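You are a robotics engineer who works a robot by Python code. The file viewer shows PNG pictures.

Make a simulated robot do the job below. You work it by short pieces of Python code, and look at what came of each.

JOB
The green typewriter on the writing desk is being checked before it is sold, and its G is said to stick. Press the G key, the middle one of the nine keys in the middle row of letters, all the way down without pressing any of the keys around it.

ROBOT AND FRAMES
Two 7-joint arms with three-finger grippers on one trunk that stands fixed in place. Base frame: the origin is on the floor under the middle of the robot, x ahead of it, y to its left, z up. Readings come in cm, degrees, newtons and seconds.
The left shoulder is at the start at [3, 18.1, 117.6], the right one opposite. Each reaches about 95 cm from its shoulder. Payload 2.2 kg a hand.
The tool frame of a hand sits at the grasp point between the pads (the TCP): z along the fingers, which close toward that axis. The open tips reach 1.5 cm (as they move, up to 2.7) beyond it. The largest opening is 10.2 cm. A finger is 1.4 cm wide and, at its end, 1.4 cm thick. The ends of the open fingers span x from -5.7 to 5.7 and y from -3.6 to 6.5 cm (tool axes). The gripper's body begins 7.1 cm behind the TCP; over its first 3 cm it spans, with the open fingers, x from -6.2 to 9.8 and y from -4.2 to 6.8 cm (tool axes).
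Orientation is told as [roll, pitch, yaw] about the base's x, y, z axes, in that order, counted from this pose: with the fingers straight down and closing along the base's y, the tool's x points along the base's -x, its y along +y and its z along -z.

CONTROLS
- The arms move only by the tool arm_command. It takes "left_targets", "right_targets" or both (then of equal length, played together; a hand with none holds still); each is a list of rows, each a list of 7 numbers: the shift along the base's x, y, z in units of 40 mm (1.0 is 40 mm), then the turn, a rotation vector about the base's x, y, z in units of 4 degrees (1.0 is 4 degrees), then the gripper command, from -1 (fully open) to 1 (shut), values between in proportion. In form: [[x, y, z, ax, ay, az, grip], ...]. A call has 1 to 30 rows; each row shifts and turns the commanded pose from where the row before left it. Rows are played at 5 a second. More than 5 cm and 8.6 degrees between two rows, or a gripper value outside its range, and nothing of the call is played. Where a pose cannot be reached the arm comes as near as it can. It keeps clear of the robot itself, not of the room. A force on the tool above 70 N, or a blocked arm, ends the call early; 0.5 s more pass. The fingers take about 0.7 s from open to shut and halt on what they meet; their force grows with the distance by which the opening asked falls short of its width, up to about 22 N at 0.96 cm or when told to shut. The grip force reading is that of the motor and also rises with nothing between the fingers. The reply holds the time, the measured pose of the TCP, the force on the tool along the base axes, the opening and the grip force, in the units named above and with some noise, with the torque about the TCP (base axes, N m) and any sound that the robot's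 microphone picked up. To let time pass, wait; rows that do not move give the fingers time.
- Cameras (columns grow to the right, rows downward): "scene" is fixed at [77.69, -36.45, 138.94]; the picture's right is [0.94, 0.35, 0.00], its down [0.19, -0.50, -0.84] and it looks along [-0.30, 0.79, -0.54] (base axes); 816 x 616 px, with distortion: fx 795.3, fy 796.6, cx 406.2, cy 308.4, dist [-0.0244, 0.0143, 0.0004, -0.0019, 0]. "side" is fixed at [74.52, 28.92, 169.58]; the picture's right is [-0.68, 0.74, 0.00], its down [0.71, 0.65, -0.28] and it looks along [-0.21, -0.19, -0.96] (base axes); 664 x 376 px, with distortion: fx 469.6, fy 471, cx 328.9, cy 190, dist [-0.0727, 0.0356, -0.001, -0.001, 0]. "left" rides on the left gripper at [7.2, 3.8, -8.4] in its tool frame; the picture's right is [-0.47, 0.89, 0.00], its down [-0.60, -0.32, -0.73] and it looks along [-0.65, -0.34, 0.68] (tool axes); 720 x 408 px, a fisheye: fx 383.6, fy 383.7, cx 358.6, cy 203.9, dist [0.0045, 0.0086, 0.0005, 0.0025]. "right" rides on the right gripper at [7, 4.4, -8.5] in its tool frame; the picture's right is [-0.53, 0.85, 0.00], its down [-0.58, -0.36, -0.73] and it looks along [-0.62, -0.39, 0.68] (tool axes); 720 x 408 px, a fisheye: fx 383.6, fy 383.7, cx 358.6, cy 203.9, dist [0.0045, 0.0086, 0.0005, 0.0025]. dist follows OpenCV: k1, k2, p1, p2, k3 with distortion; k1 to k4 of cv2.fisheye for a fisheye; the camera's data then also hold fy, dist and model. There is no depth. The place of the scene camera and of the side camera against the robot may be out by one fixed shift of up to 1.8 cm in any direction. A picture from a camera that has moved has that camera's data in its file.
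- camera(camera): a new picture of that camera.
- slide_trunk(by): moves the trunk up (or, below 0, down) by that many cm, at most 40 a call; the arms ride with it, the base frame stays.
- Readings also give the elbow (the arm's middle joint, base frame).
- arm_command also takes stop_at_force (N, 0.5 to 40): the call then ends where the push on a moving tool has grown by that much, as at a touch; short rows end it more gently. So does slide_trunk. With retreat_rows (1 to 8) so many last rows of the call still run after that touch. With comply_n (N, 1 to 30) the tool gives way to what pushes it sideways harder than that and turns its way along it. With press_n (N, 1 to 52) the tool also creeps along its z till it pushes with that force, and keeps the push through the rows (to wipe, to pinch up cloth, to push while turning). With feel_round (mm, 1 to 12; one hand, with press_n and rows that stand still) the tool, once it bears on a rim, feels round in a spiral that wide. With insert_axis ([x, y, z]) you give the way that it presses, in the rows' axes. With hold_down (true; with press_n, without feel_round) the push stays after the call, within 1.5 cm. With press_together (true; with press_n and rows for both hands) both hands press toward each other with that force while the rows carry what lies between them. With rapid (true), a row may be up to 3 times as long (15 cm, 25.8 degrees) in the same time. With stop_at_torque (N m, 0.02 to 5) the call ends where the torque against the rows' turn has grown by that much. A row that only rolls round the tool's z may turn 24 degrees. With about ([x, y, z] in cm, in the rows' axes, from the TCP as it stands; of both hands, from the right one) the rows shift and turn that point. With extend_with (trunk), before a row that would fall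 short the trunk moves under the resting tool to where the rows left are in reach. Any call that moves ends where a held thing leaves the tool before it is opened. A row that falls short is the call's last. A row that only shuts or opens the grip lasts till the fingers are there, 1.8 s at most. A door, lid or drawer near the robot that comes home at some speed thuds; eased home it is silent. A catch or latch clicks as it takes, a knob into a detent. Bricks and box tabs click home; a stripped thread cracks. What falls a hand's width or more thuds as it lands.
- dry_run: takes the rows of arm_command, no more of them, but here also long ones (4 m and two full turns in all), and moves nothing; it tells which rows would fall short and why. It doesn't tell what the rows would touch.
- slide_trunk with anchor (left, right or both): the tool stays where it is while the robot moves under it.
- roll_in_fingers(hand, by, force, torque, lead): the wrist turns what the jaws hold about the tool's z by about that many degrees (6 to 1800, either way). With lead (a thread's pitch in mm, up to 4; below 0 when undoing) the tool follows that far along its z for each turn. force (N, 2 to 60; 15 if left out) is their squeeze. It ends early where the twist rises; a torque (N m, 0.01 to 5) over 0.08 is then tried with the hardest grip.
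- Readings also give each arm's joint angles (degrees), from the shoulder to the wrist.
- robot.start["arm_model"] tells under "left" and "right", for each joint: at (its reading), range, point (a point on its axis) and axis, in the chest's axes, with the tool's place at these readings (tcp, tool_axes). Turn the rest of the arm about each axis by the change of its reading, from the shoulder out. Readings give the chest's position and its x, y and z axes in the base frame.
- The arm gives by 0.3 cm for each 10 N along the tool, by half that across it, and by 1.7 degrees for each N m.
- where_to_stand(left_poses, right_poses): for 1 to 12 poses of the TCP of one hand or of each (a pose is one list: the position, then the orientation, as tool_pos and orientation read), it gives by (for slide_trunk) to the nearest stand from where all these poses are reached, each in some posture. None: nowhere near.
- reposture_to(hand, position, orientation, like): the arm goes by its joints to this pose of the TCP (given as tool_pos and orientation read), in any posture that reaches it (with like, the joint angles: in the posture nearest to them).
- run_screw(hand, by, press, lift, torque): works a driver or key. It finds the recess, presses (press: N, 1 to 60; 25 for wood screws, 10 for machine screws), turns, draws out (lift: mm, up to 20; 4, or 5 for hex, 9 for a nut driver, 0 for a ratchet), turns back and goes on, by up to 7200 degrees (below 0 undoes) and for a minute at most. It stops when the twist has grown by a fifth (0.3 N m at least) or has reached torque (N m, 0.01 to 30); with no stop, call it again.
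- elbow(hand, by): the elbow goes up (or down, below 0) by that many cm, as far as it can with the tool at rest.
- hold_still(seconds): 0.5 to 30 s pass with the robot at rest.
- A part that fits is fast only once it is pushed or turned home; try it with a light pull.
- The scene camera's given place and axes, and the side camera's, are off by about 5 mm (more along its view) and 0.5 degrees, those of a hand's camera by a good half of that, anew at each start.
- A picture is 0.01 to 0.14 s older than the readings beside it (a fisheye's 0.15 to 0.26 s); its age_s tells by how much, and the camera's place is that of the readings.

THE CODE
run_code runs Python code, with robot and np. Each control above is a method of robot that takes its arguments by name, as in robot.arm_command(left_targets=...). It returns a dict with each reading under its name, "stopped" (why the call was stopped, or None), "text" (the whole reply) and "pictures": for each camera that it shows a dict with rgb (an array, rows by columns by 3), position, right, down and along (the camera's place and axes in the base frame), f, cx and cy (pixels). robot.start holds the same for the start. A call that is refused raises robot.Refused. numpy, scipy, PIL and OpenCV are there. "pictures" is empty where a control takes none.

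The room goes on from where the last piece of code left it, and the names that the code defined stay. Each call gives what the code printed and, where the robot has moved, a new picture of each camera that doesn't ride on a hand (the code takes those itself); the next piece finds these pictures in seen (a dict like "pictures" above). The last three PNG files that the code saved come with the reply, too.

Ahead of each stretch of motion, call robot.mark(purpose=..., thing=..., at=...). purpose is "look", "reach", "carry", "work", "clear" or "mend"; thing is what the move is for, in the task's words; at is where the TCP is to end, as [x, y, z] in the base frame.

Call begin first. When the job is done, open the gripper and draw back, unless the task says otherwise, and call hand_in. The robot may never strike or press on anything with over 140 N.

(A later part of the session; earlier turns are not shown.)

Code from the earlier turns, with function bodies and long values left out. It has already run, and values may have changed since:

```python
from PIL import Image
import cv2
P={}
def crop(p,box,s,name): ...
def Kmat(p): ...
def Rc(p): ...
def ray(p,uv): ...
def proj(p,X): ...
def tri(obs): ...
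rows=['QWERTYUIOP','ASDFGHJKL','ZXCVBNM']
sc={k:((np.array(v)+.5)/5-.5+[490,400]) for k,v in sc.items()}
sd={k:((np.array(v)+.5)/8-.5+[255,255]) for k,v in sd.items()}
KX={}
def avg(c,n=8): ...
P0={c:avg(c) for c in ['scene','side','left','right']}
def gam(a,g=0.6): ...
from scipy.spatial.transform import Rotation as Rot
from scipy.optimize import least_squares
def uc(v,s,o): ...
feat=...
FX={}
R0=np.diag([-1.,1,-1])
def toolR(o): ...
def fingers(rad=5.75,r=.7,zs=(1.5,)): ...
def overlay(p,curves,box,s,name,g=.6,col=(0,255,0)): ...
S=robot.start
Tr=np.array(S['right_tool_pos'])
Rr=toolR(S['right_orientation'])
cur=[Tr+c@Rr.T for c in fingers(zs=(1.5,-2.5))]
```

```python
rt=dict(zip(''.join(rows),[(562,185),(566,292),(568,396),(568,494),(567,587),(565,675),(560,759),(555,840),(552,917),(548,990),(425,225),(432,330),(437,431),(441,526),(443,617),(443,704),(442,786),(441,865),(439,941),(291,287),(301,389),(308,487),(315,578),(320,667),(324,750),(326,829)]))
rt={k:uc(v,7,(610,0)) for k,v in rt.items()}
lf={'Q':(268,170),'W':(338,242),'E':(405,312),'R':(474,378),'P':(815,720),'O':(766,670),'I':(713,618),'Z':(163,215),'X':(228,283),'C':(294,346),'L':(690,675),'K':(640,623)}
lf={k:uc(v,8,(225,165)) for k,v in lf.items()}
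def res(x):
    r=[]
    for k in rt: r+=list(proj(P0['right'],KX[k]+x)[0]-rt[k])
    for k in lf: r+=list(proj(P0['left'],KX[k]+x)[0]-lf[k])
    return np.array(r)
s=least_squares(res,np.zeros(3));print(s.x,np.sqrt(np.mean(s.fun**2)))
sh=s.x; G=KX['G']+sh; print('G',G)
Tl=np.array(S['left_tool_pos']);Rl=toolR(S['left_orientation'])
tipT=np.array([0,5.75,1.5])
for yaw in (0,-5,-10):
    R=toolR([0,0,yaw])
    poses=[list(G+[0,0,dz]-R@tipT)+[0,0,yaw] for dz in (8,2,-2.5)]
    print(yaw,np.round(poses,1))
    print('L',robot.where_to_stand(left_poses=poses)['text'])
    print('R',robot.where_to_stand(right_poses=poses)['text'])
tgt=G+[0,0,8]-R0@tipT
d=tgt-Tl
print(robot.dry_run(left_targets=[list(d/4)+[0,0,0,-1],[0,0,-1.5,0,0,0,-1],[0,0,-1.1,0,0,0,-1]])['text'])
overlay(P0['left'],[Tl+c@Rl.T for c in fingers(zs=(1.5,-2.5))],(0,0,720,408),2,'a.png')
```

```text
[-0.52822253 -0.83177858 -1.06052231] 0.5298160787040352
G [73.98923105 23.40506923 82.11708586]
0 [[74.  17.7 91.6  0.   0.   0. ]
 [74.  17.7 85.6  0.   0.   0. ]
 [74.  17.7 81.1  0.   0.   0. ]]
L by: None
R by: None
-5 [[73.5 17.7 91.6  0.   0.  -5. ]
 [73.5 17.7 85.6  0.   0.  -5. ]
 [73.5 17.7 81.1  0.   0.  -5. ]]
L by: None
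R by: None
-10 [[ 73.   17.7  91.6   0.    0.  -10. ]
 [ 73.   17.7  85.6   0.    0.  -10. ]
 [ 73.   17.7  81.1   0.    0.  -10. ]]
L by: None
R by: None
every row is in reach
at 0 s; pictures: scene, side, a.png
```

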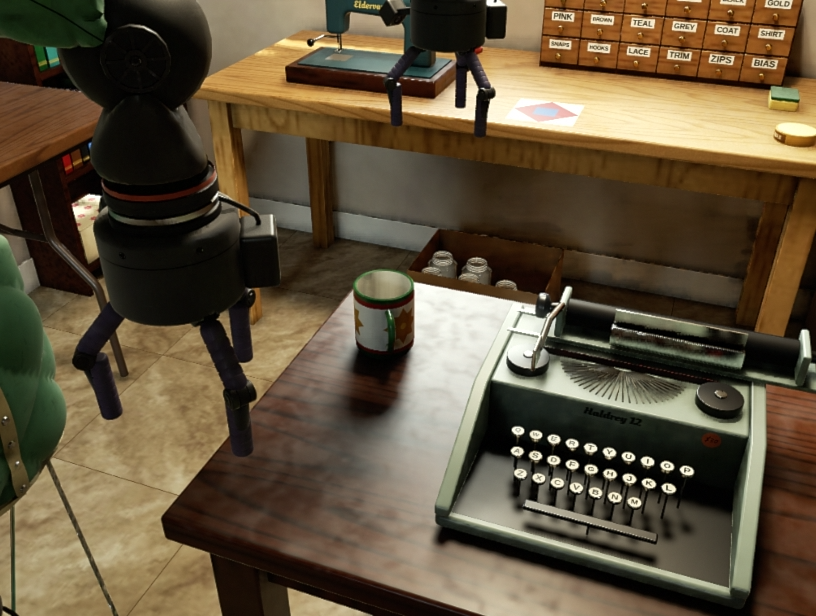

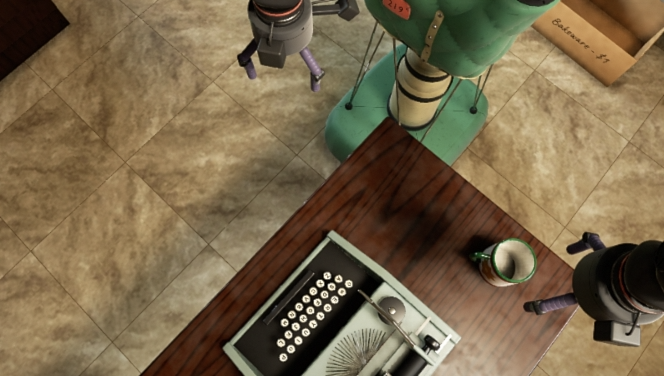

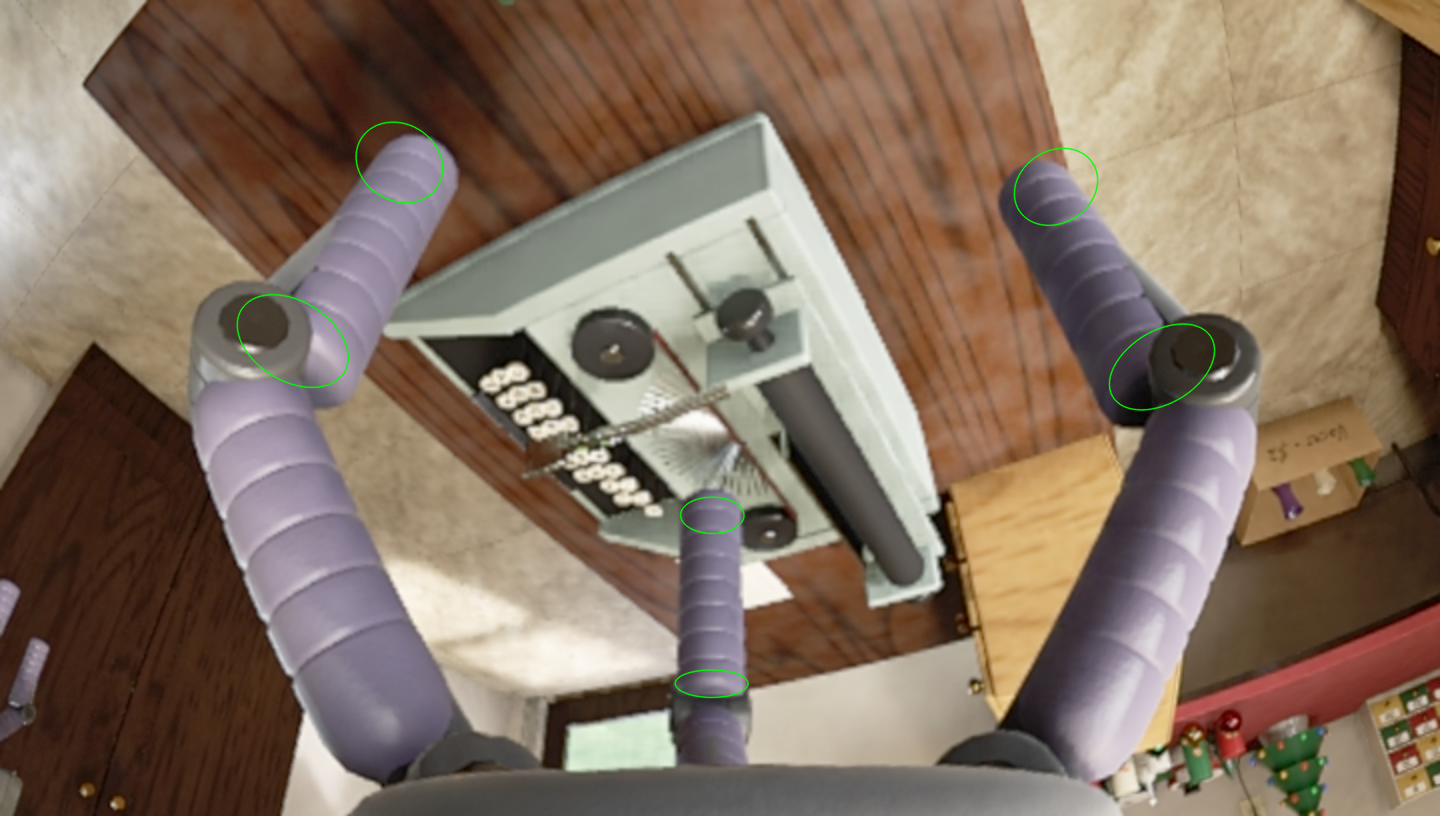

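```python
tipT=np.array([5.75*np.cos(np.radians(210)),5.75*np.sin(np.radians(210)),1.5])
yaw=82;Rg=toolR([0,0,yaw]);print(Rg@tipT)
poses=[list(G+[0,0,dz]-Rg@tipT)+[0,0,yaw] for dz in (7,2,-2.5)]
print(np.round(poses,2),robot.where_to_stand(left_poses=poses)['text'])
W1=np.array(poses[0][:3])
N=20
u=np.linspace(0,1,N+1); sgm=3*u**2-2*u**3
c0,c3=Tl,W1; c1=Tl+0.55*(W1-Tl)*[1,1,0]+[0,0,-2]; c2=W1+[0,0,13]
path=np.array([(1-t)**3*c0+3*(1-t)**2*t*c1+3*(1-t)*t*t*c2+t**3*c3 for t in sgm])
v=np.clip(u/0.85,0,1); ys=yaw*(3*v**2-2*v**3)
rows1=[list((path[i+1]-path[i])/4)+[0,0,(ys[i+1]-ys[i])/4,-1] for i in range(N)]
print(np.max(np.linalg.norm(np.diff(path,axis=0),axis=1)),np.max(np.diff(ys)))
lev=np.linspace(FX['lever_tip_top']+sh,FX['lever_root']+sh,20)
for p,y in zip(path,ys):
    pts=np.vstack([p+c@toolR([0,0,y]).T for c in fingers()])
    print(p.round(1),round(y), round(np.min(np.linalg.norm(pts[:,None]-lev[None],axis=2)),1))
print(robot.dry_run(left_targets=rows1+[[0,0,-1.2,0,0,0,-1],[0,0,-1.2,0,0,0,-1],[.4,0,0,0,0,0,-1]])['text'])
```

```text
[ 3.54005348  4.53106183 -1.5       ]
[[70.45 18.87 90.62  0.    0.   82.  ]
 [70.45 18.87 85.62  0.    0.   82.  ]
 [70.45 18.87 81.12  0.    0.   82.  ]] by: -10.0
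3.4921782461715405 7.226948911052304
[ 50.   48.3 108.7] 0 21.1
[ 50.2  47.9 108.7] 1 20.8
[ 50.9  46.9 108.5] 3 20.1
[ 52.   45.4 108.3] 7 19.1
[ 53.4  43.3 108. ] 11 17.9
[ 55.1  41.  107.7] 17 16.7
[ 56.9  38.3 107.2] 23 15.5
[ 58.8  35.5 106.6] 30 14.4
[ 60.8  32.7 105.8] 37 13.3
[ 62.7  30.  104.9] 45 12.3
[ 64.4  27.5 103.8] 52 11.4
[ 66.   25.3 102.5] 59 10.4
[ 67.3  23.3 101. ] 65 9.1
[68.4 21.8 99.4] 71 7.9
[69.2 20.6 97.7] 75 7.3
[69.8 19.8 96. ] 79 7.1
[70.2 19.3 94.4] 81 7.1
[70.3 19.  92.9] 82 7.2
[70.4 18.9 91.7] 82 7.4
[70.4 18.9 90.9] 82 7.6
[70.4 18.9 90.6] 82 7.7
every row is in reach
at 0 s; pictures: scene, side
```

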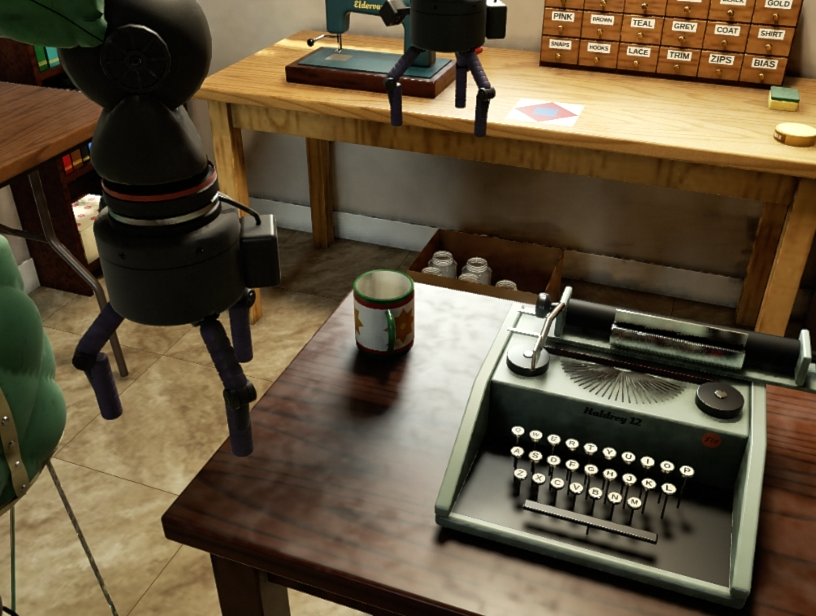

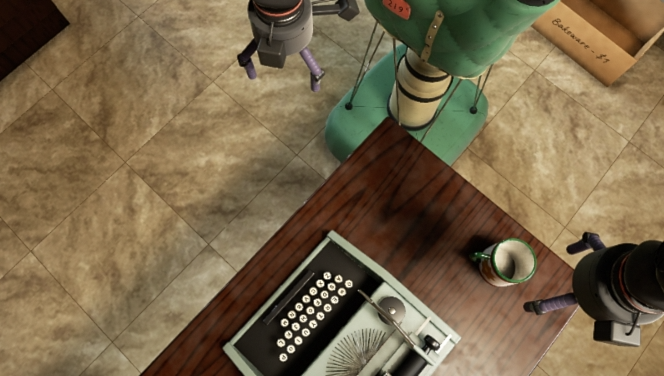

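```python
robot.mark(purpose='reach',thing='the G key of the green typewriter',at=[float(a) for a in W1.round(1)])
r1=robot.arm_command(left_targets=[[float(a) for a in r] for r in rows1])
print(r1['text'])
def snap(): return {c:robot.camera(camera=c)['pictures'][c] for c in ['scene','side','left','right']}
P1=snap()
T1=np.array(r1['left_tool_pos']);R1=toolR(r1['left_orientation'])
t=np.linspace(0,2*np.pi,40)
def keycirc(X,r=.7): return X+np.c_[r*np.cos(t),r*np.sin(t),0*t]
overlay(P1['left'],[T1+c@R1.T for c in fingers()]+[keycirc(KX[k]+sh) for k in KX],(0,0,720,408),2,'a.png')
crop(gam(P1['right']['rgb']),(520,0,720,200),5,'b.png')
```

```text
time_s: 5.3
left_tool_pos: [70.31, 18.88, 90.59]
left_orientation: [0.2, 0.2, 81.8]
left_wrist_force: [0.3, -0.9, 0.3]
left_wrist_torque: [0.02, -0.03, 0.02]
left_grip_width: 10.0
left_gripper_force: 0.1
left_joint angles: [1.6, 62.2, 8.1, 50.8, -23.2, 60.4, 92.0]
left_elbow: [38.45, 23.04, 128.14]
right_tool_pos: [49.32, -3.3, 105.44]
right_orientation: [-0.1, 0.1, 0.0]
right_wrist_force: [0.0, 0.5, 0.1]
right_wrist_torque: [-0.02, 0.01, 0.01]
right_grip_width: 9.95
right_gripper_force: 0.1
right_joint angles: [-21.1, 19.7, 27.0, 89.6, -23.5, 53.6, 36.8]
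right_elbow: [23.98, -20.0, 146.54]
left joints allow a turn about the tool's z of: [260.0, -80.0]
trunk travel left (down, up): [-26.1, 27.9]
chest position: [0.39, 0.07, 117.55]
chest axes: [[1.0, 0.0, -0.0039], [0.0, 1.0, -0.0004], [0.0039, 0.0004, 1.0]]
at 5 s; pictures: scene, side, a.png, b.png
```

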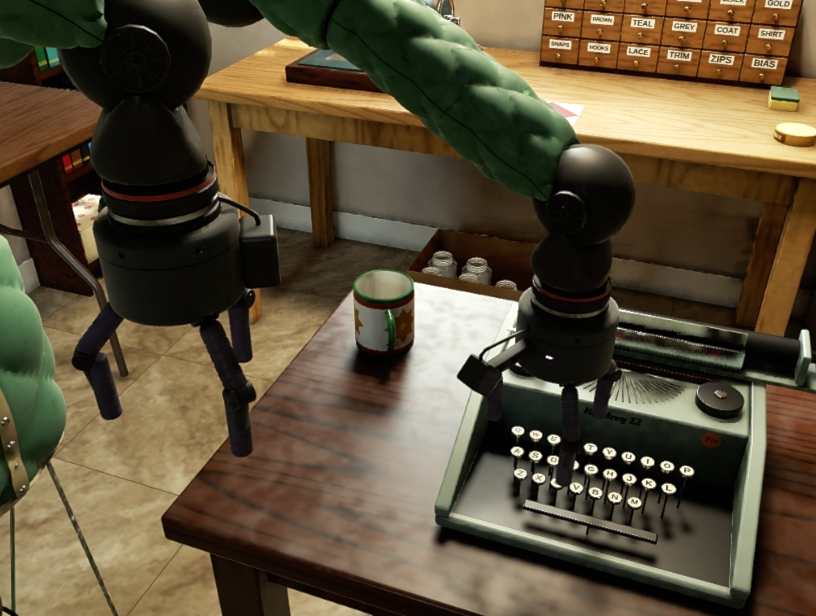

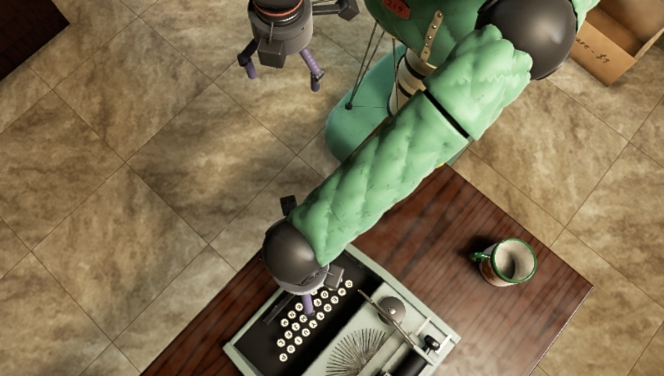

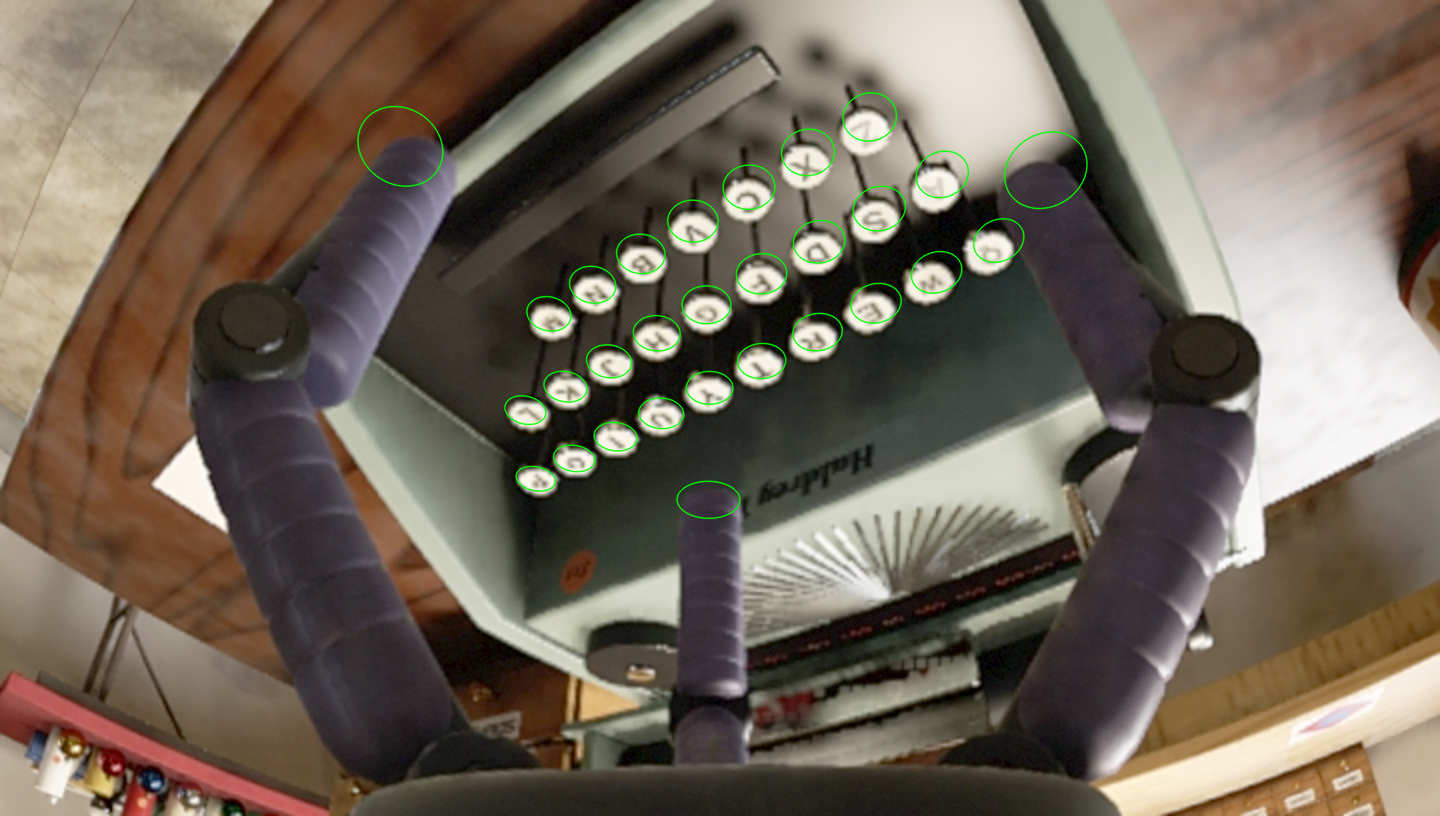

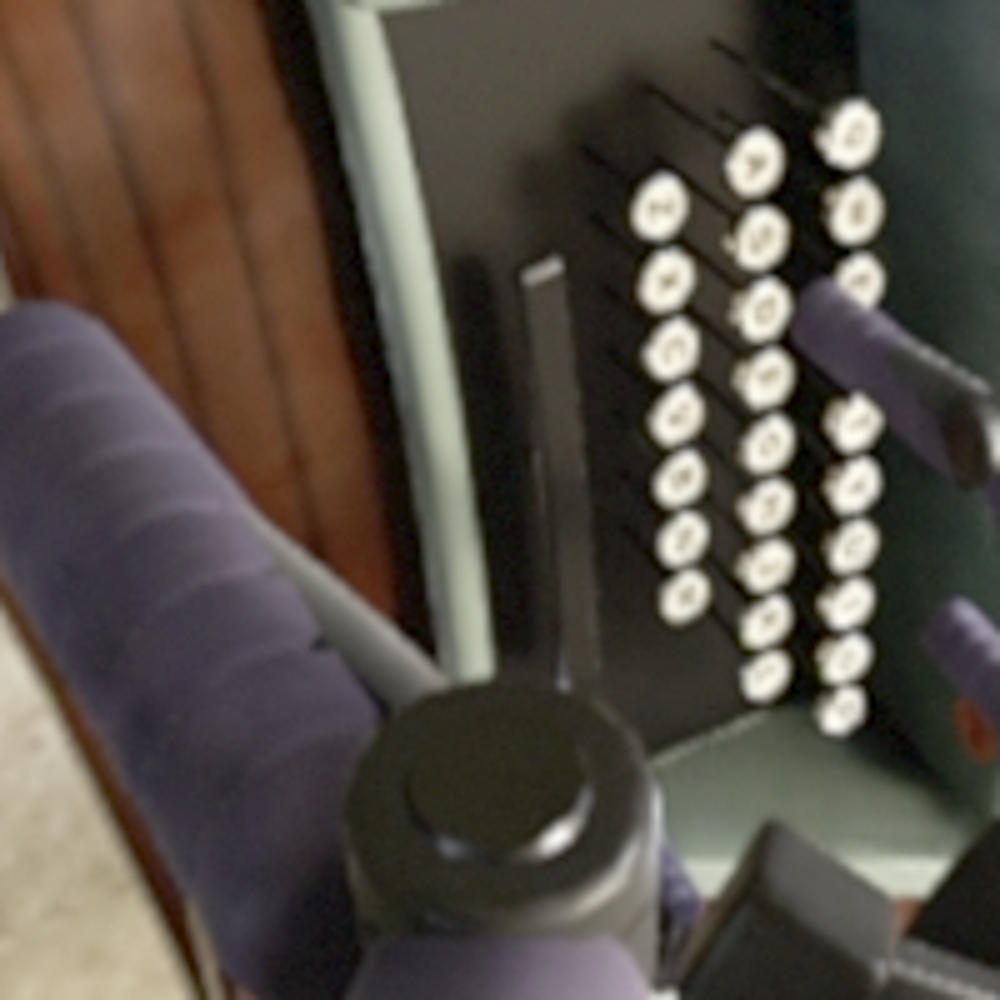

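```python
from scipy.ndimage import map_coordinates, gaussian_filter
keys=''.join(rows)
l1=dict(zip(keys,[(989,253),(930,284),(871,313),(815,341),(760,368),(708,393),(660,417),(615,439),(574,461),(536,481),(936,189),(876,221),(817,253),(760,284),(706,313),(656,340),(609,366),(566,391),(527,414),(866,132),(806,166),(747,200),(692,232),(641,263),(593,293),(550,321)]))
l1={k:uc(v,2,(0,0)) for k,v in l1.items()}
def adj(p,x):
    q=dict(p);R=Rc(p)@Rot.from_rotvec(np.radians(x[3:6])).as_matrix().T
    q['position']=p['position']+x[:3];q['right'],q['down'],q['along']=R;return q
KA=np.array([KX[k]+sh for k in keys])
s=least_squares(lambda x:(proj(adj(P1['left'],x),KA)-np.array([l1[k] for k in keys])).ravel(),np.zeros(6))
print('pnp',s.x.round(2),np.sqrt(np.mean(s.fun**2)))
Lk=adj(P1['left'],s.x)
# camera in tool frame
def totool(p,T,R):
    q=dict(p);q['position']=R.T@(p['position']-T);q['right'],q['down'],q['along']=Rc(p)@R;return q
Lt=totool(P0['left'],Tl,Rl);print(Lt['position'],totool(P1['left'],T1,R1)['position'])
im=P0['left']['rgb'].astype(float)
pur=(im[...,2]-im[...,1])
m=(gaussian_filter(pur,.7)>5).astype(np.uint8)
vis=gam(P0['left']['rgb']).copy()
cs,_=cv2.findContours(m,cv2.RETR_LIST,cv2.CHAIN_APPROX_NONE)
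def big(a,box,s): 
    i=Image.fromarray(a).crop(box);return np.array(i.resize((i.width*s,i.height*s),Image.BICUBIC))
Image.fromarray(np.hstack([big(vis,(135,55,245,215),5),big(vis,(325,225,385,385),5),big(vis,(490,65,600,225),5)])).save('a.png')
cur=[T1+c@R1.T-sh for c in fingers(zs=(1.5,-2.5))]
overlay(P1['scene'],cur,(470,340,660,520),6,'b.png')
overlay(P1['side'],cur,(270,270,350,350),12,'c.png')
```

```text
pnp [-0.12 -0.95  0.04  1.36  0.23  0.76] 0.28212946549045553
[ 7.28442279  3.69558265 -8.26376146] [ 7.1791922   3.71805004 -8.5920663 ]
at 5 s; pictures: a.png, b.png, c.png
```

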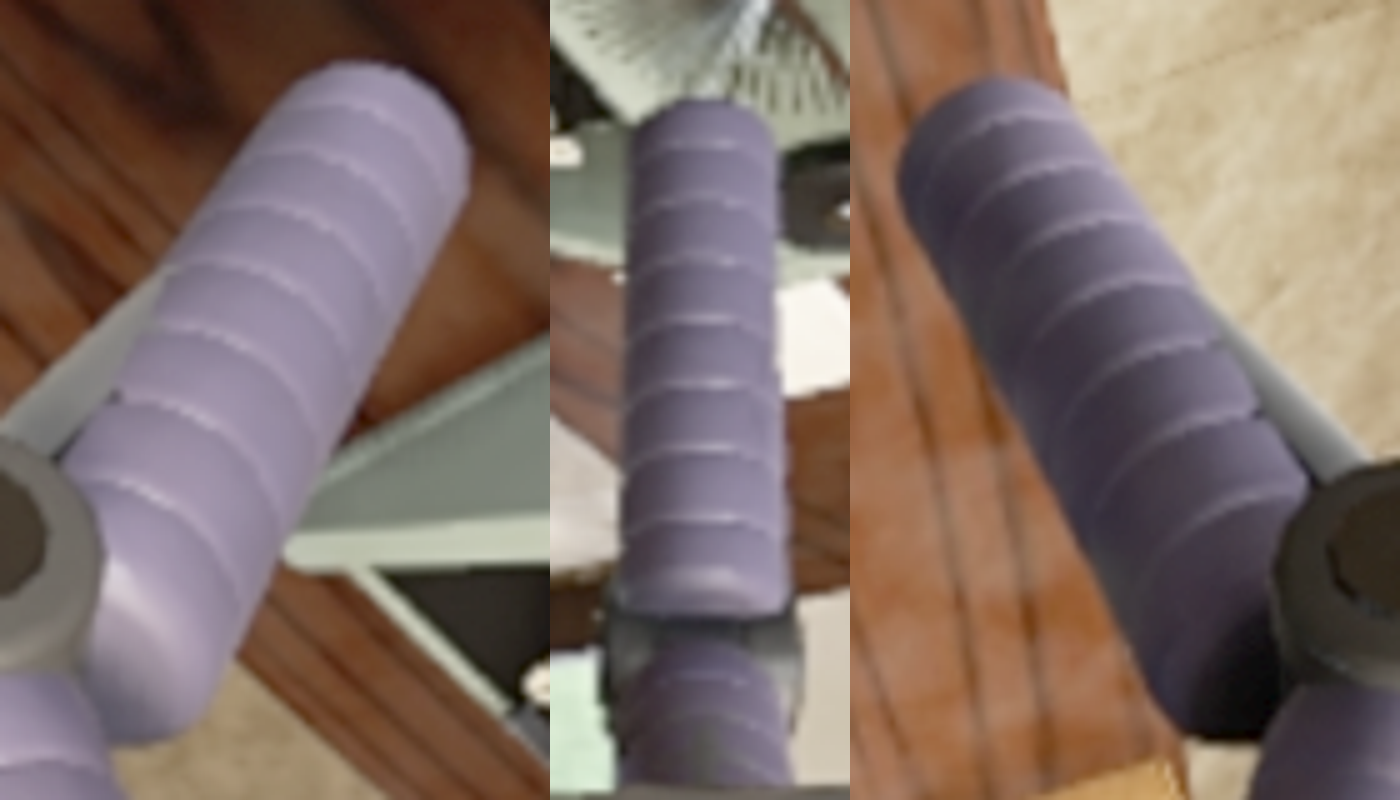

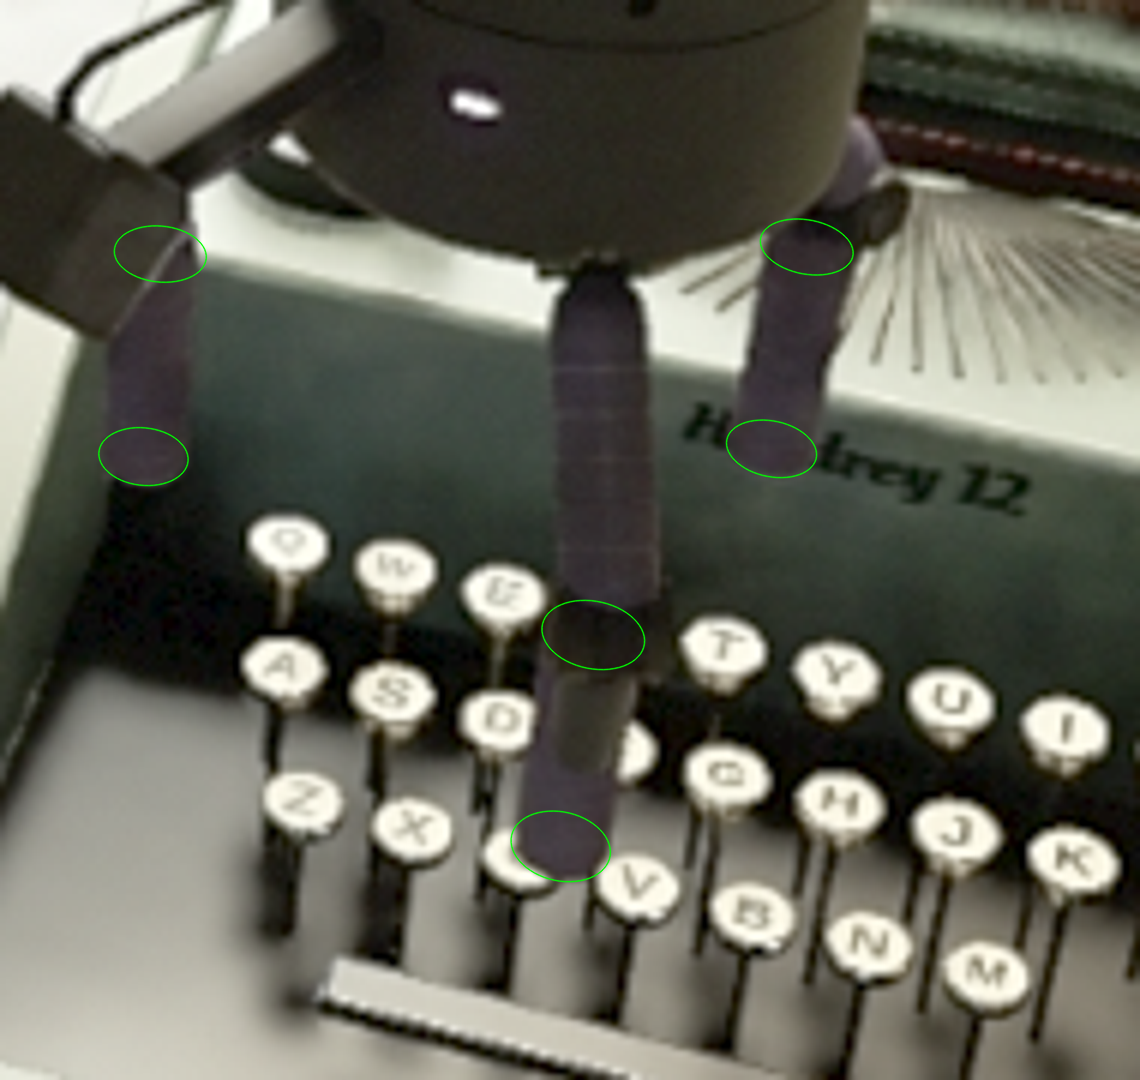

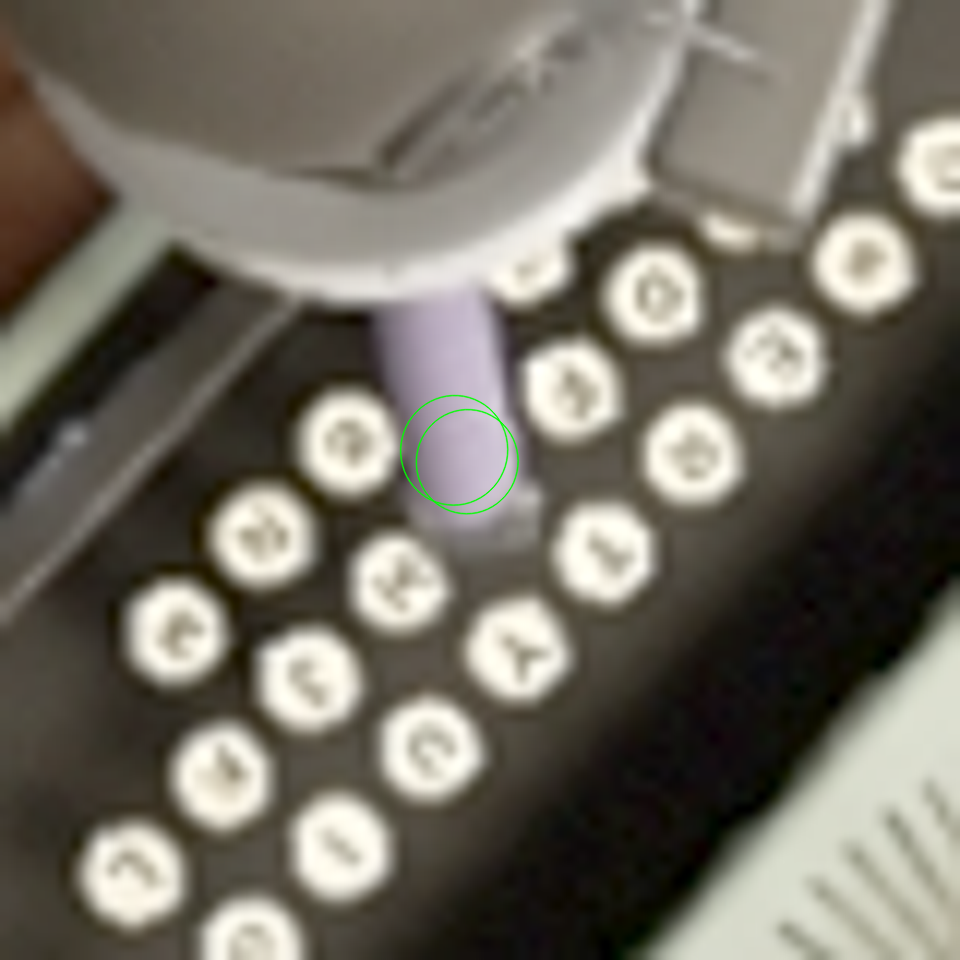

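```python
# silhouette points; finger index 0:90deg 1:210deg 2:330deg
silL={2:[uc(v,5,(135,55)) for v in [(200,207),(245,143),(290,88),(330,64),(365,60),(405,69),(440,100),(465,140),(470,185),(432,267),(385,355),(335,450),(282,548)]],
1:[uc((v[0]-550,v[1]),5,(325,225)) for v in [(620,520),(623,400),(626,290),(630,160),(645,120),(675,103),(705,98),(740,104),(765,122),(776,160),(778,300),(782,390),(787,520)]],
0:[uc((v[0]-850,v[1]),5,(490,65)) for v in [(1085,550),(1030,447),(975,340),(925,250),(899,190),(908,140),(945,98),(995,76),(1045,84),(1080,113),(1130,187),(1180,262)]]}
def fsd(p,uvs,i,rad,r,zt,e):
    d=ray(p,uvs);a=np.radians((90,210,330)[i]);c=rad*np.array([np.cos(a),np.sin(a)]);o=p['position']
    def f(tt):
        X=o+d*tt[:,None];q1=np.linalg.norm(X[:,:2]-c,axis=1)-(r-e);q2=X[:,2]-(zt-e)
        return np.hypot(np.maximum(q1,0),np.maximum(q2,0))+np.minimum(np.maximum(q1,q2),0)-e
    t0=d@(np.r_[c,0]-o);lo,hi=t0-6,t0+6
    for _ in range(45):
        m1=lo+(hi-lo)*.4;m2=lo+(hi-lo)*.6;b=f(m1)<f(m2);hi=np.where(b,m2,hi);lo=np.where(b,lo,m1)
    return f((lo+hi)/2)/t0*p['f']
def rs(x):
    q=adj(Lt,x);return np.r_[np.concatenate([fsd(q,silL[i],i,x[6],x[7],1.5,x[8]) for i in silL])/.4,x[:3]/.3,x[3:6]/.4,(x[6]-5.75)/.04,(x[7]-.68)/.05,(x[8]-.2)/.1]
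s2=least_squares(rs,np.r_[np.zeros(6),5.75,.68,.2],diff_step=None,x_scale=1);print(s2.x.round(3),np.sqrt(np.mean(s2.fun[:-9]**2))*.4)
# joint fit
def lattice(y):
    g=y[:3];ps,dy,dz,o0,o2,yw=y[3:9];out=[]
    for ri,row in enumerate(rows):
        for j,k in enumerate(row): out.append([(j-4)*ps+(o0,0,o2)[ri],(1-ri)*dy,(1-ri)*dz])
    return g+np.array(out)@Rot.from_euler('z',yw,degrees=True).as_matrix().T
def tobase(q,T,R):
    p=dict(q);p['position']=T+R@q['position'];p['right'],p['down'],p['along']=Rc(q)@R.T;return p
def kres(p,KA,obs): return (proj(p,KA[[keys.index(k) for k in obs]])-np.array(list(obs.values()))).ravel()
silS1={1:[uc(v,6,(470,340)) for v in [(760,285),(750,335),(741,390),(826,385),(820,420),(775,475)]],2:[uc(v,6,(470,340)) for v in [(533,722),(520,835),(540,868),(565,879),(620,755)]],0:[uc(v,6,(470,340)) for v in [(192,330),(190,380),(107,370)]]}
views=[dict(T=Tl,R=Rl,cam=P0['left'],k=lf,sk=.6,sil={}),dict(T=T1,R=R1,cam=P1['left'],k=l1,sk=.35,sil=silS1)]
def unpack(x):
    KA=lattice(x[:9]);cs=adj(P0['scene'],x[9:15]);cd=adj(P0['side'],x[15:21]);cr=adj(P0['right'],x[21:27]);lm=adj(Lt,x[27:33])
    H=[(v['T']+x[39+6*i:42+6*i],Rot.from_rotvec(np.radians(x[42+6*i:45+6*i])).as_matrix()@v['R']) for i,v in enumerate(views)]
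    return KA,cs,cd,cr,lm,H
def rs2(x):
    KA,cs,cd,cr,lm,H=unpack(x);fm=(x[33],x[34],1.5,x[35]);shf=x[36:39]
    r=[kres(cs,KA,sc)/.25,kres(cd,KA,sd)/.25,kres(cr,KA,rt)/.3]
    r+=[fsd(lm,silL[i],i,*fm)/.4 for i in silL]
    for i,(v,(T,R)) in enumerate(zip(views,H)):
        r+=[kres(tobase(lm,T,R),KA,v['k'])/v['sk'],x[39+6*i:42+6*i]/.08,x[42+6*i:45+6*i]/.2]
        r+=[fsd(totool(cs,T,R),v['sil'][j],j,*fm)/.5 for j in v['sil']]
        r+=[fsd(totool(cr,T,R),v['silr'][j],j,*fm)/.7 for j in v.get('silr',{})]
    r+=[(x[9:12]-shf)/.5,x[12:15]/.5,(x[15:18]-shf)/.5,x[18:21]/.5,x[21:24]/.3,x[24:27]/.35,x[27:30]/.3,x[30:33]/.4,shf/1.2,[(x[33]-5.75)/.05,(x[34]-.68)/.05,(x[35]-.2)/.1]]
    return np.concatenate(r)
def solve():
    x0=np.r_[G,1.89,2.0,.96,-.48,.9,0,sh,0,0,0,sh,0,0,0,np.zeros(6),s2.x,sh,np.zeros(6*len(views))]
    s=least_squares(rs2,x0);x=s.x;KA,cs,cd,cr,lm,H=unpack(x)
    print('rms',np.sqrt(np.mean(s.fun**2)).round(2),'lattice',x[:9].round(3),'mount',x[27:36].round(2),'poses',x[39:].round(2))
    def off(x):
        T,R=unpack(x)[5][-1];return T+R@np.r_[tipT[:2]*x[33]/5.75,1.5]-x[:3]
    J=np.array([(off(x+1e-4*e)-off(x))/1e-4 for e in np.eye(len(x))]).T
    print('tip-G',off(x).round(3),'sd',np.sqrt(np.diag(J@np.linalg.inv(s.jac.T@s.jac)@J.T)).round(3));return x,off(x)
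X1,off1=solve()
```

```text
[ 0.353  0.106 -0.527 -0.246  0.188 -0.279  5.706  0.664 -0.03 ] 0.5478576860525103
rms 0.72 lattice [73.969 23.378 82.093  1.883  2.014  0.964 -0.5    0.898 -0.207] mount [ 0.49  0.15 -0.62 -0.21 -0.04 -0.33  5.78  0.67 -0.03] poses [ 0.01 -0.01 -0.01 -0.05 -0.04 -0.18 -0.    0.01  0.02  0.24 -0.06  0.16]
tip-G [-0.106  0.068  7.011] sd [0.028 0.051 0.055]
at 5 s; pictures: none, as the robot has not moved
```

```python
def line(d,n):
    u=np.linspace(0,1,n+1);w=np.diff(3*u**2-2*u**3)
    return [[float(a) for a in np.array(d)*k/4]+[0,0,0,-1] for k in w]
d=np.array([0,0,1.2])-off1
robot.mark(purpose='reach',thing='the G key of the green typewriter',at=[float(a) for a in (T1+d).round(1)])
r2=robot.arm_command(left_targets=line(d,7))
print(r2['text'])
P2=snap();T2=np.array(r2['left_tool_pos']);R2=toolR(r2['left_orientation'])
KA,cs_,cd_,cr_,lm,H=unpack(X1)
L2=tobase(lm,T2,R2);L2['rgb']=P2['left']['rgb']
cur=[T2+c@R2.T for c in fingers(5.78,.67)]+[keycirc(k,.68) for k in KA]
overlay(L2,cur,(180,80,600,360),3,'a.png',g=.8)
q=dict(cs_);q['rgb']=P2['scene']['rgb'];overlay(q,cur[:3],(470,380,660,560),6,'b.png')
q=dict(cr_);q['rgb']=P2['right']['rgb'];overlay(q,cur[:3],(610,0,720,160),7,'c.png')
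```

```text
time_s: 7.2
left_tool_pos: [70.37, 18.83, 84.99]
left_orientation: [0.2, 0.2, 81.8]
left_wrist_force: [0.0, 0.7, 0.0]
left_wrist_torque: [0.0, -0.01, -0.04]
left_grip_width: 10.0
left_gripper_force: 0.1
left_joint angles: [3.3, 68.2, 8.6, 47.1, -24.0, 57.4, 91.9]
left_elbow: [39.43, 22.75, 124.1]
right_tool_pos: [49.31, -3.3, 105.45]
right_orientation: [-0.1, 0.1, 0.0]
right_wrist_force: [0.2, -0.5, -0.2]
right_wrist_torque: [0.0, 0.01, -0.01]
right_grip_width: 9.95
right_gripper_force: 0.0
right_joint angles: [-21.1, 19.7, 27.0, 89.6, -23.5, 53.5, 36.8]
right_elbow: [23.98, -20.0, 146.54]
left joints allow a turn about the tool's z of: [260.0, -80.0]
trunk travel left (down, up): [-26.1, 27.9]
chest position: [0.4, 0.06, 117.56]
chest axes: [[1.0, 0.0, -0.0039], [0.0, 1.0, -0.0004], [0.0039, 0.0004, 1.0]]
at 7 s; pictures: scene, side, a.png, b.png, c.png
```

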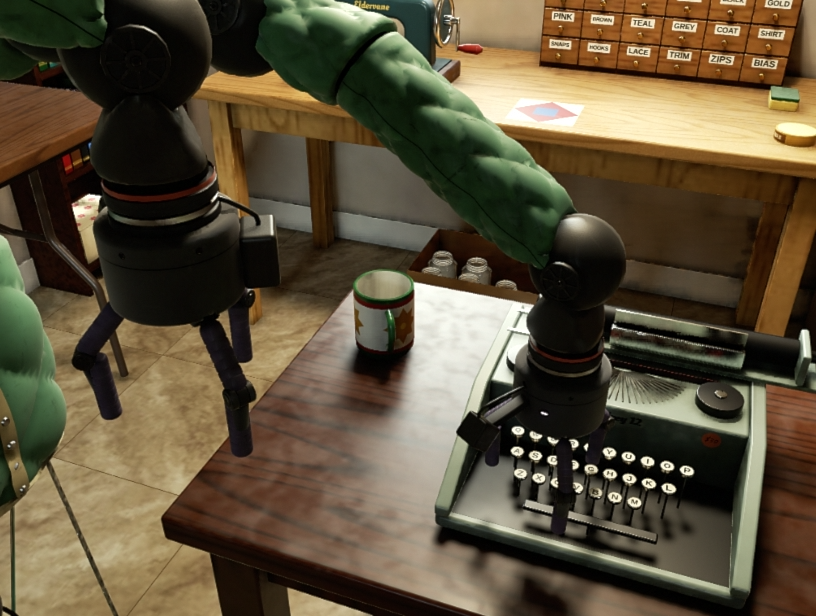

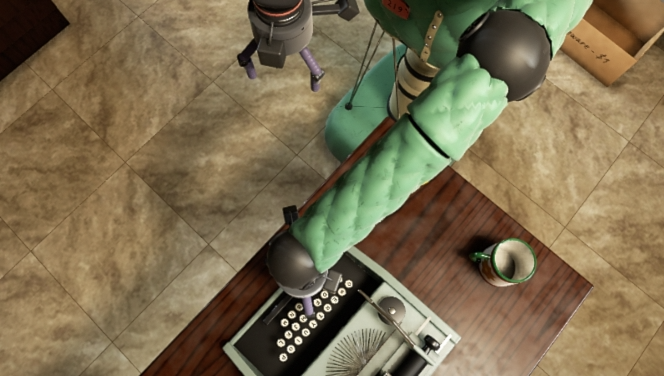

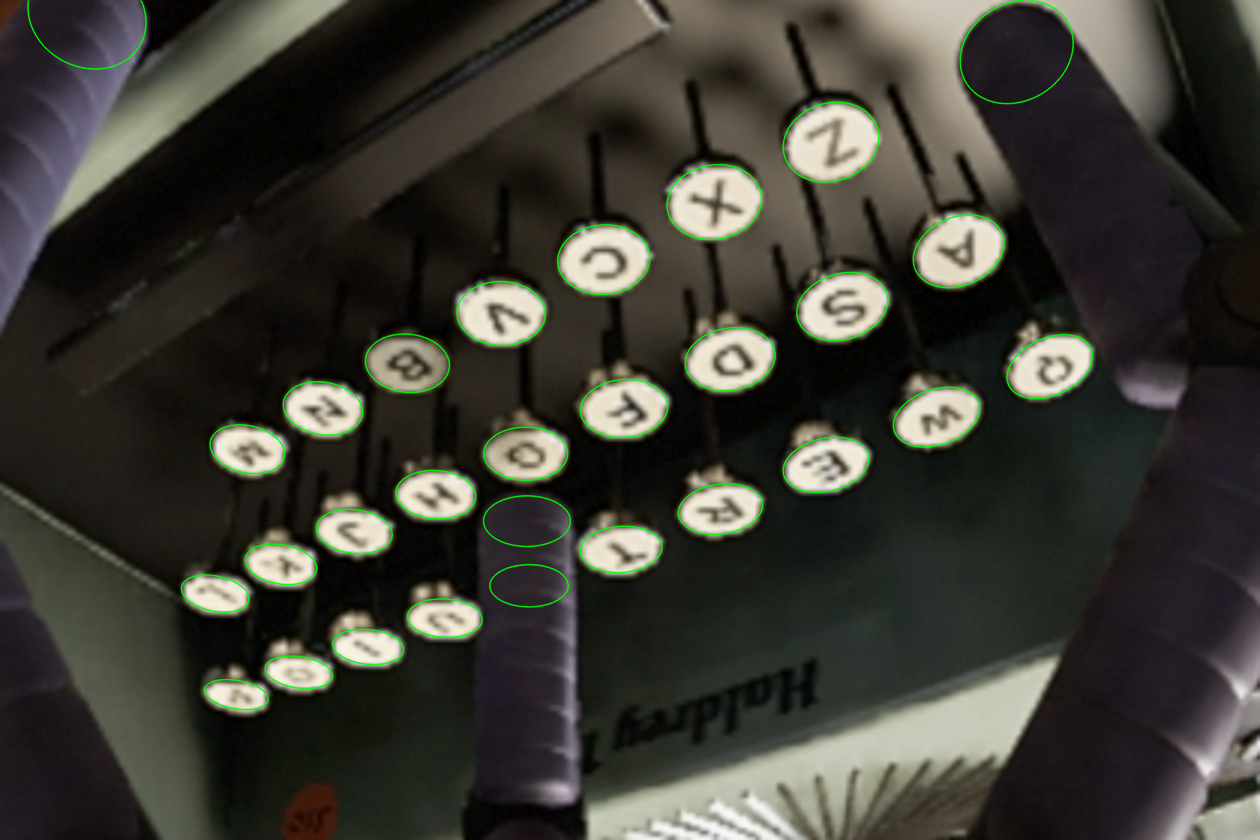

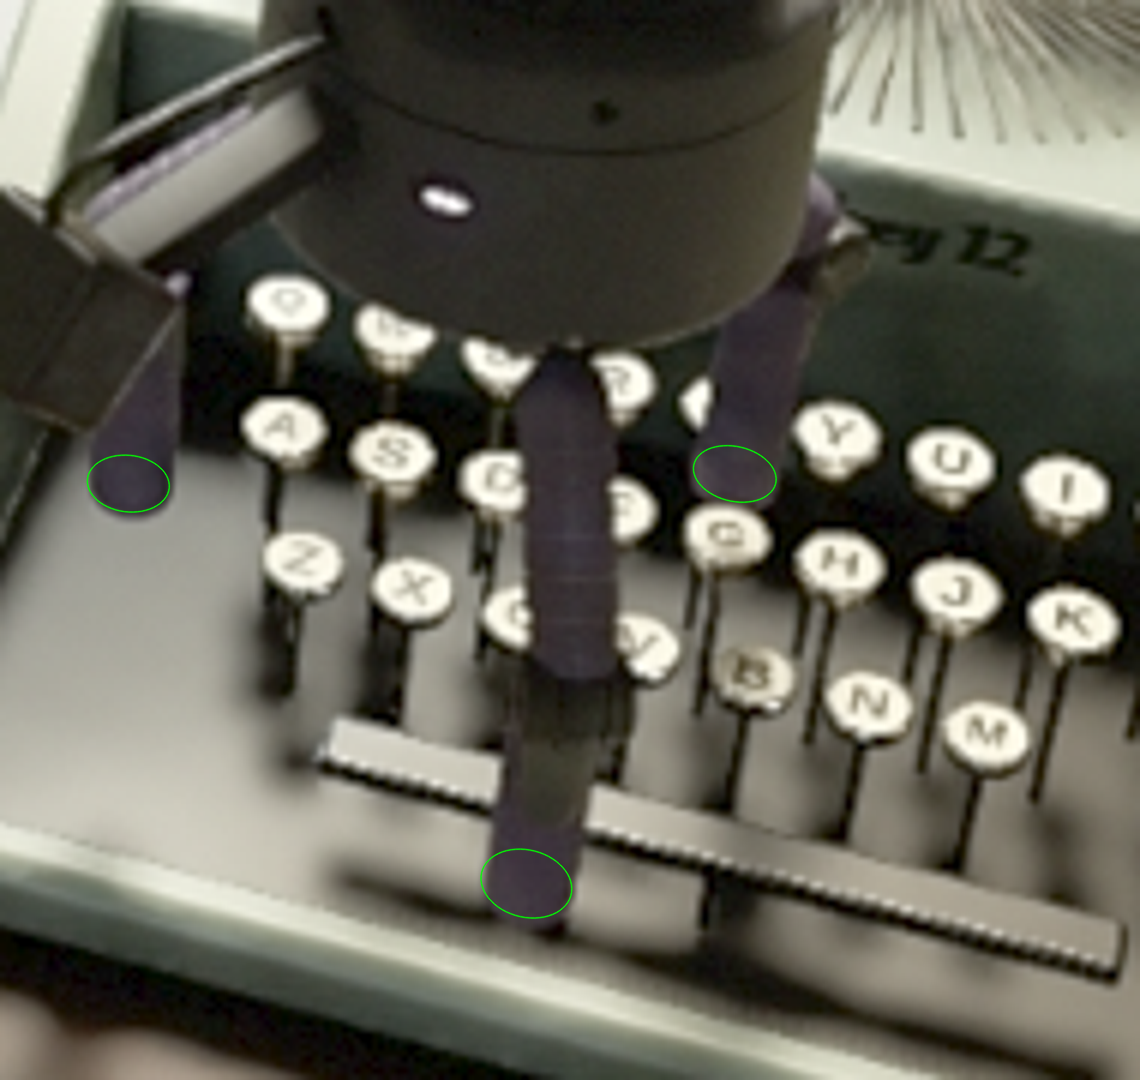

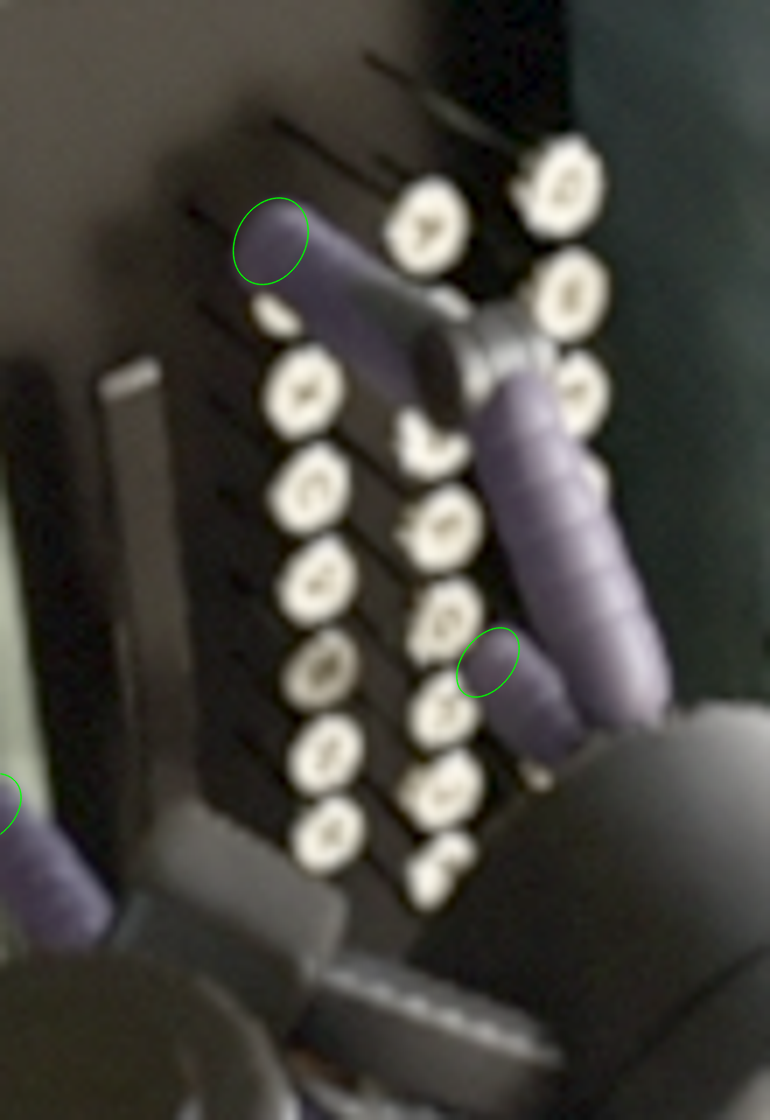

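```python
Gk=X1[:3];tipF=np.r_[tipT[:2]*5.78/5.75,1.5]
print('tip-G',(T2+R2@tipF-Gk).round(2))
robot.mark(purpose='work',thing='the G key of the green typewriter',at=[70.4,18.8,82.0])
r3=robot.arm_command(left_targets=[[0,0,-.1,0,0,0,-1]]*3+[[0,0,-.04,0,0,0,-1]]*15,stop_at_force=7)
print(r3['text'])
def show(r):
    Pn=snap();T=np.array(r['left_tool_pos']);R=toolR(r['left_orientation']);print('tip-G',(T+R@tipF-Gk).round(2))
    L=tobase(lm,T,R);L['rgb']=Pn['left']['rgb']
    cur=[keycirc(k,.68) for k in KA]
    overlay(L,cur,(180,100,600,380),3,'a.png',g=.8)
    q=dict(cs_);q['rgb']=Pn['scene']['rgb'];overlay(q,cur,(470,380,660,560),6,'b.png')
    crop(gam(Pn['side']['rgb'],.8),(210,215,470,376),5,'c.png');return Pn
P3=show(r3)
```

```text
tip-G [-0.03 -0.01  1.37]
time_s: 10.4
left_tool_pos: [70.42, 18.73, 82.71]
left_orientation: [0.0, -0.7, 82.1]
left_wrist_force: [-0.7, -0.5, 2.9]
left_wrist_torque: [0.09, -0.11, 0.01]
left_grip_width: 10.0
left_gripper_force: 0.3
left_joint angles: [3.7, 70.4, 9.0, 45.7, -25.2, 55.9, 92.9]
left_elbow: [39.64, 22.37, 122.5]
right_tool_pos: [49.31, -3.34, 105.56]
right_orientation: [-0.1, 0.1, 0.0]
right_wrist_force: [-0.3, 0.3, -0.9]
right_wrist_torque: [-0.02, -0.03, 0.02]
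right_grip_width: 9.95
right_gripper_force: 0.0
right_joint angles: [-21.0, 19.8, 26.9, 89.5, -23.5, 53.6, 36.7]
right_elbow: [24.01, -20.14, 146.42]
left joints allow a turn about the tool's z of: [260.0, -80.0]
trunk travel left (down, up): [-26.1, 27.9]
chest position: [0.38, 0.05, 117.55]
chest axes: [[1.0, -0.0001, -0.0037], [0.0001, 1.0, -0.0003], [0.0037, 0.0003, 1.0]]
heard: click
stopped in row 13 (left hand): the force on the tool changed by as much as was asked; the commanded pose now lies on the row's line, as far along as the tool got
tip-G [ 0.   -0.07 -0.82]
at 10 s; pictures: scene, side, a.png, b.png, c.png
```

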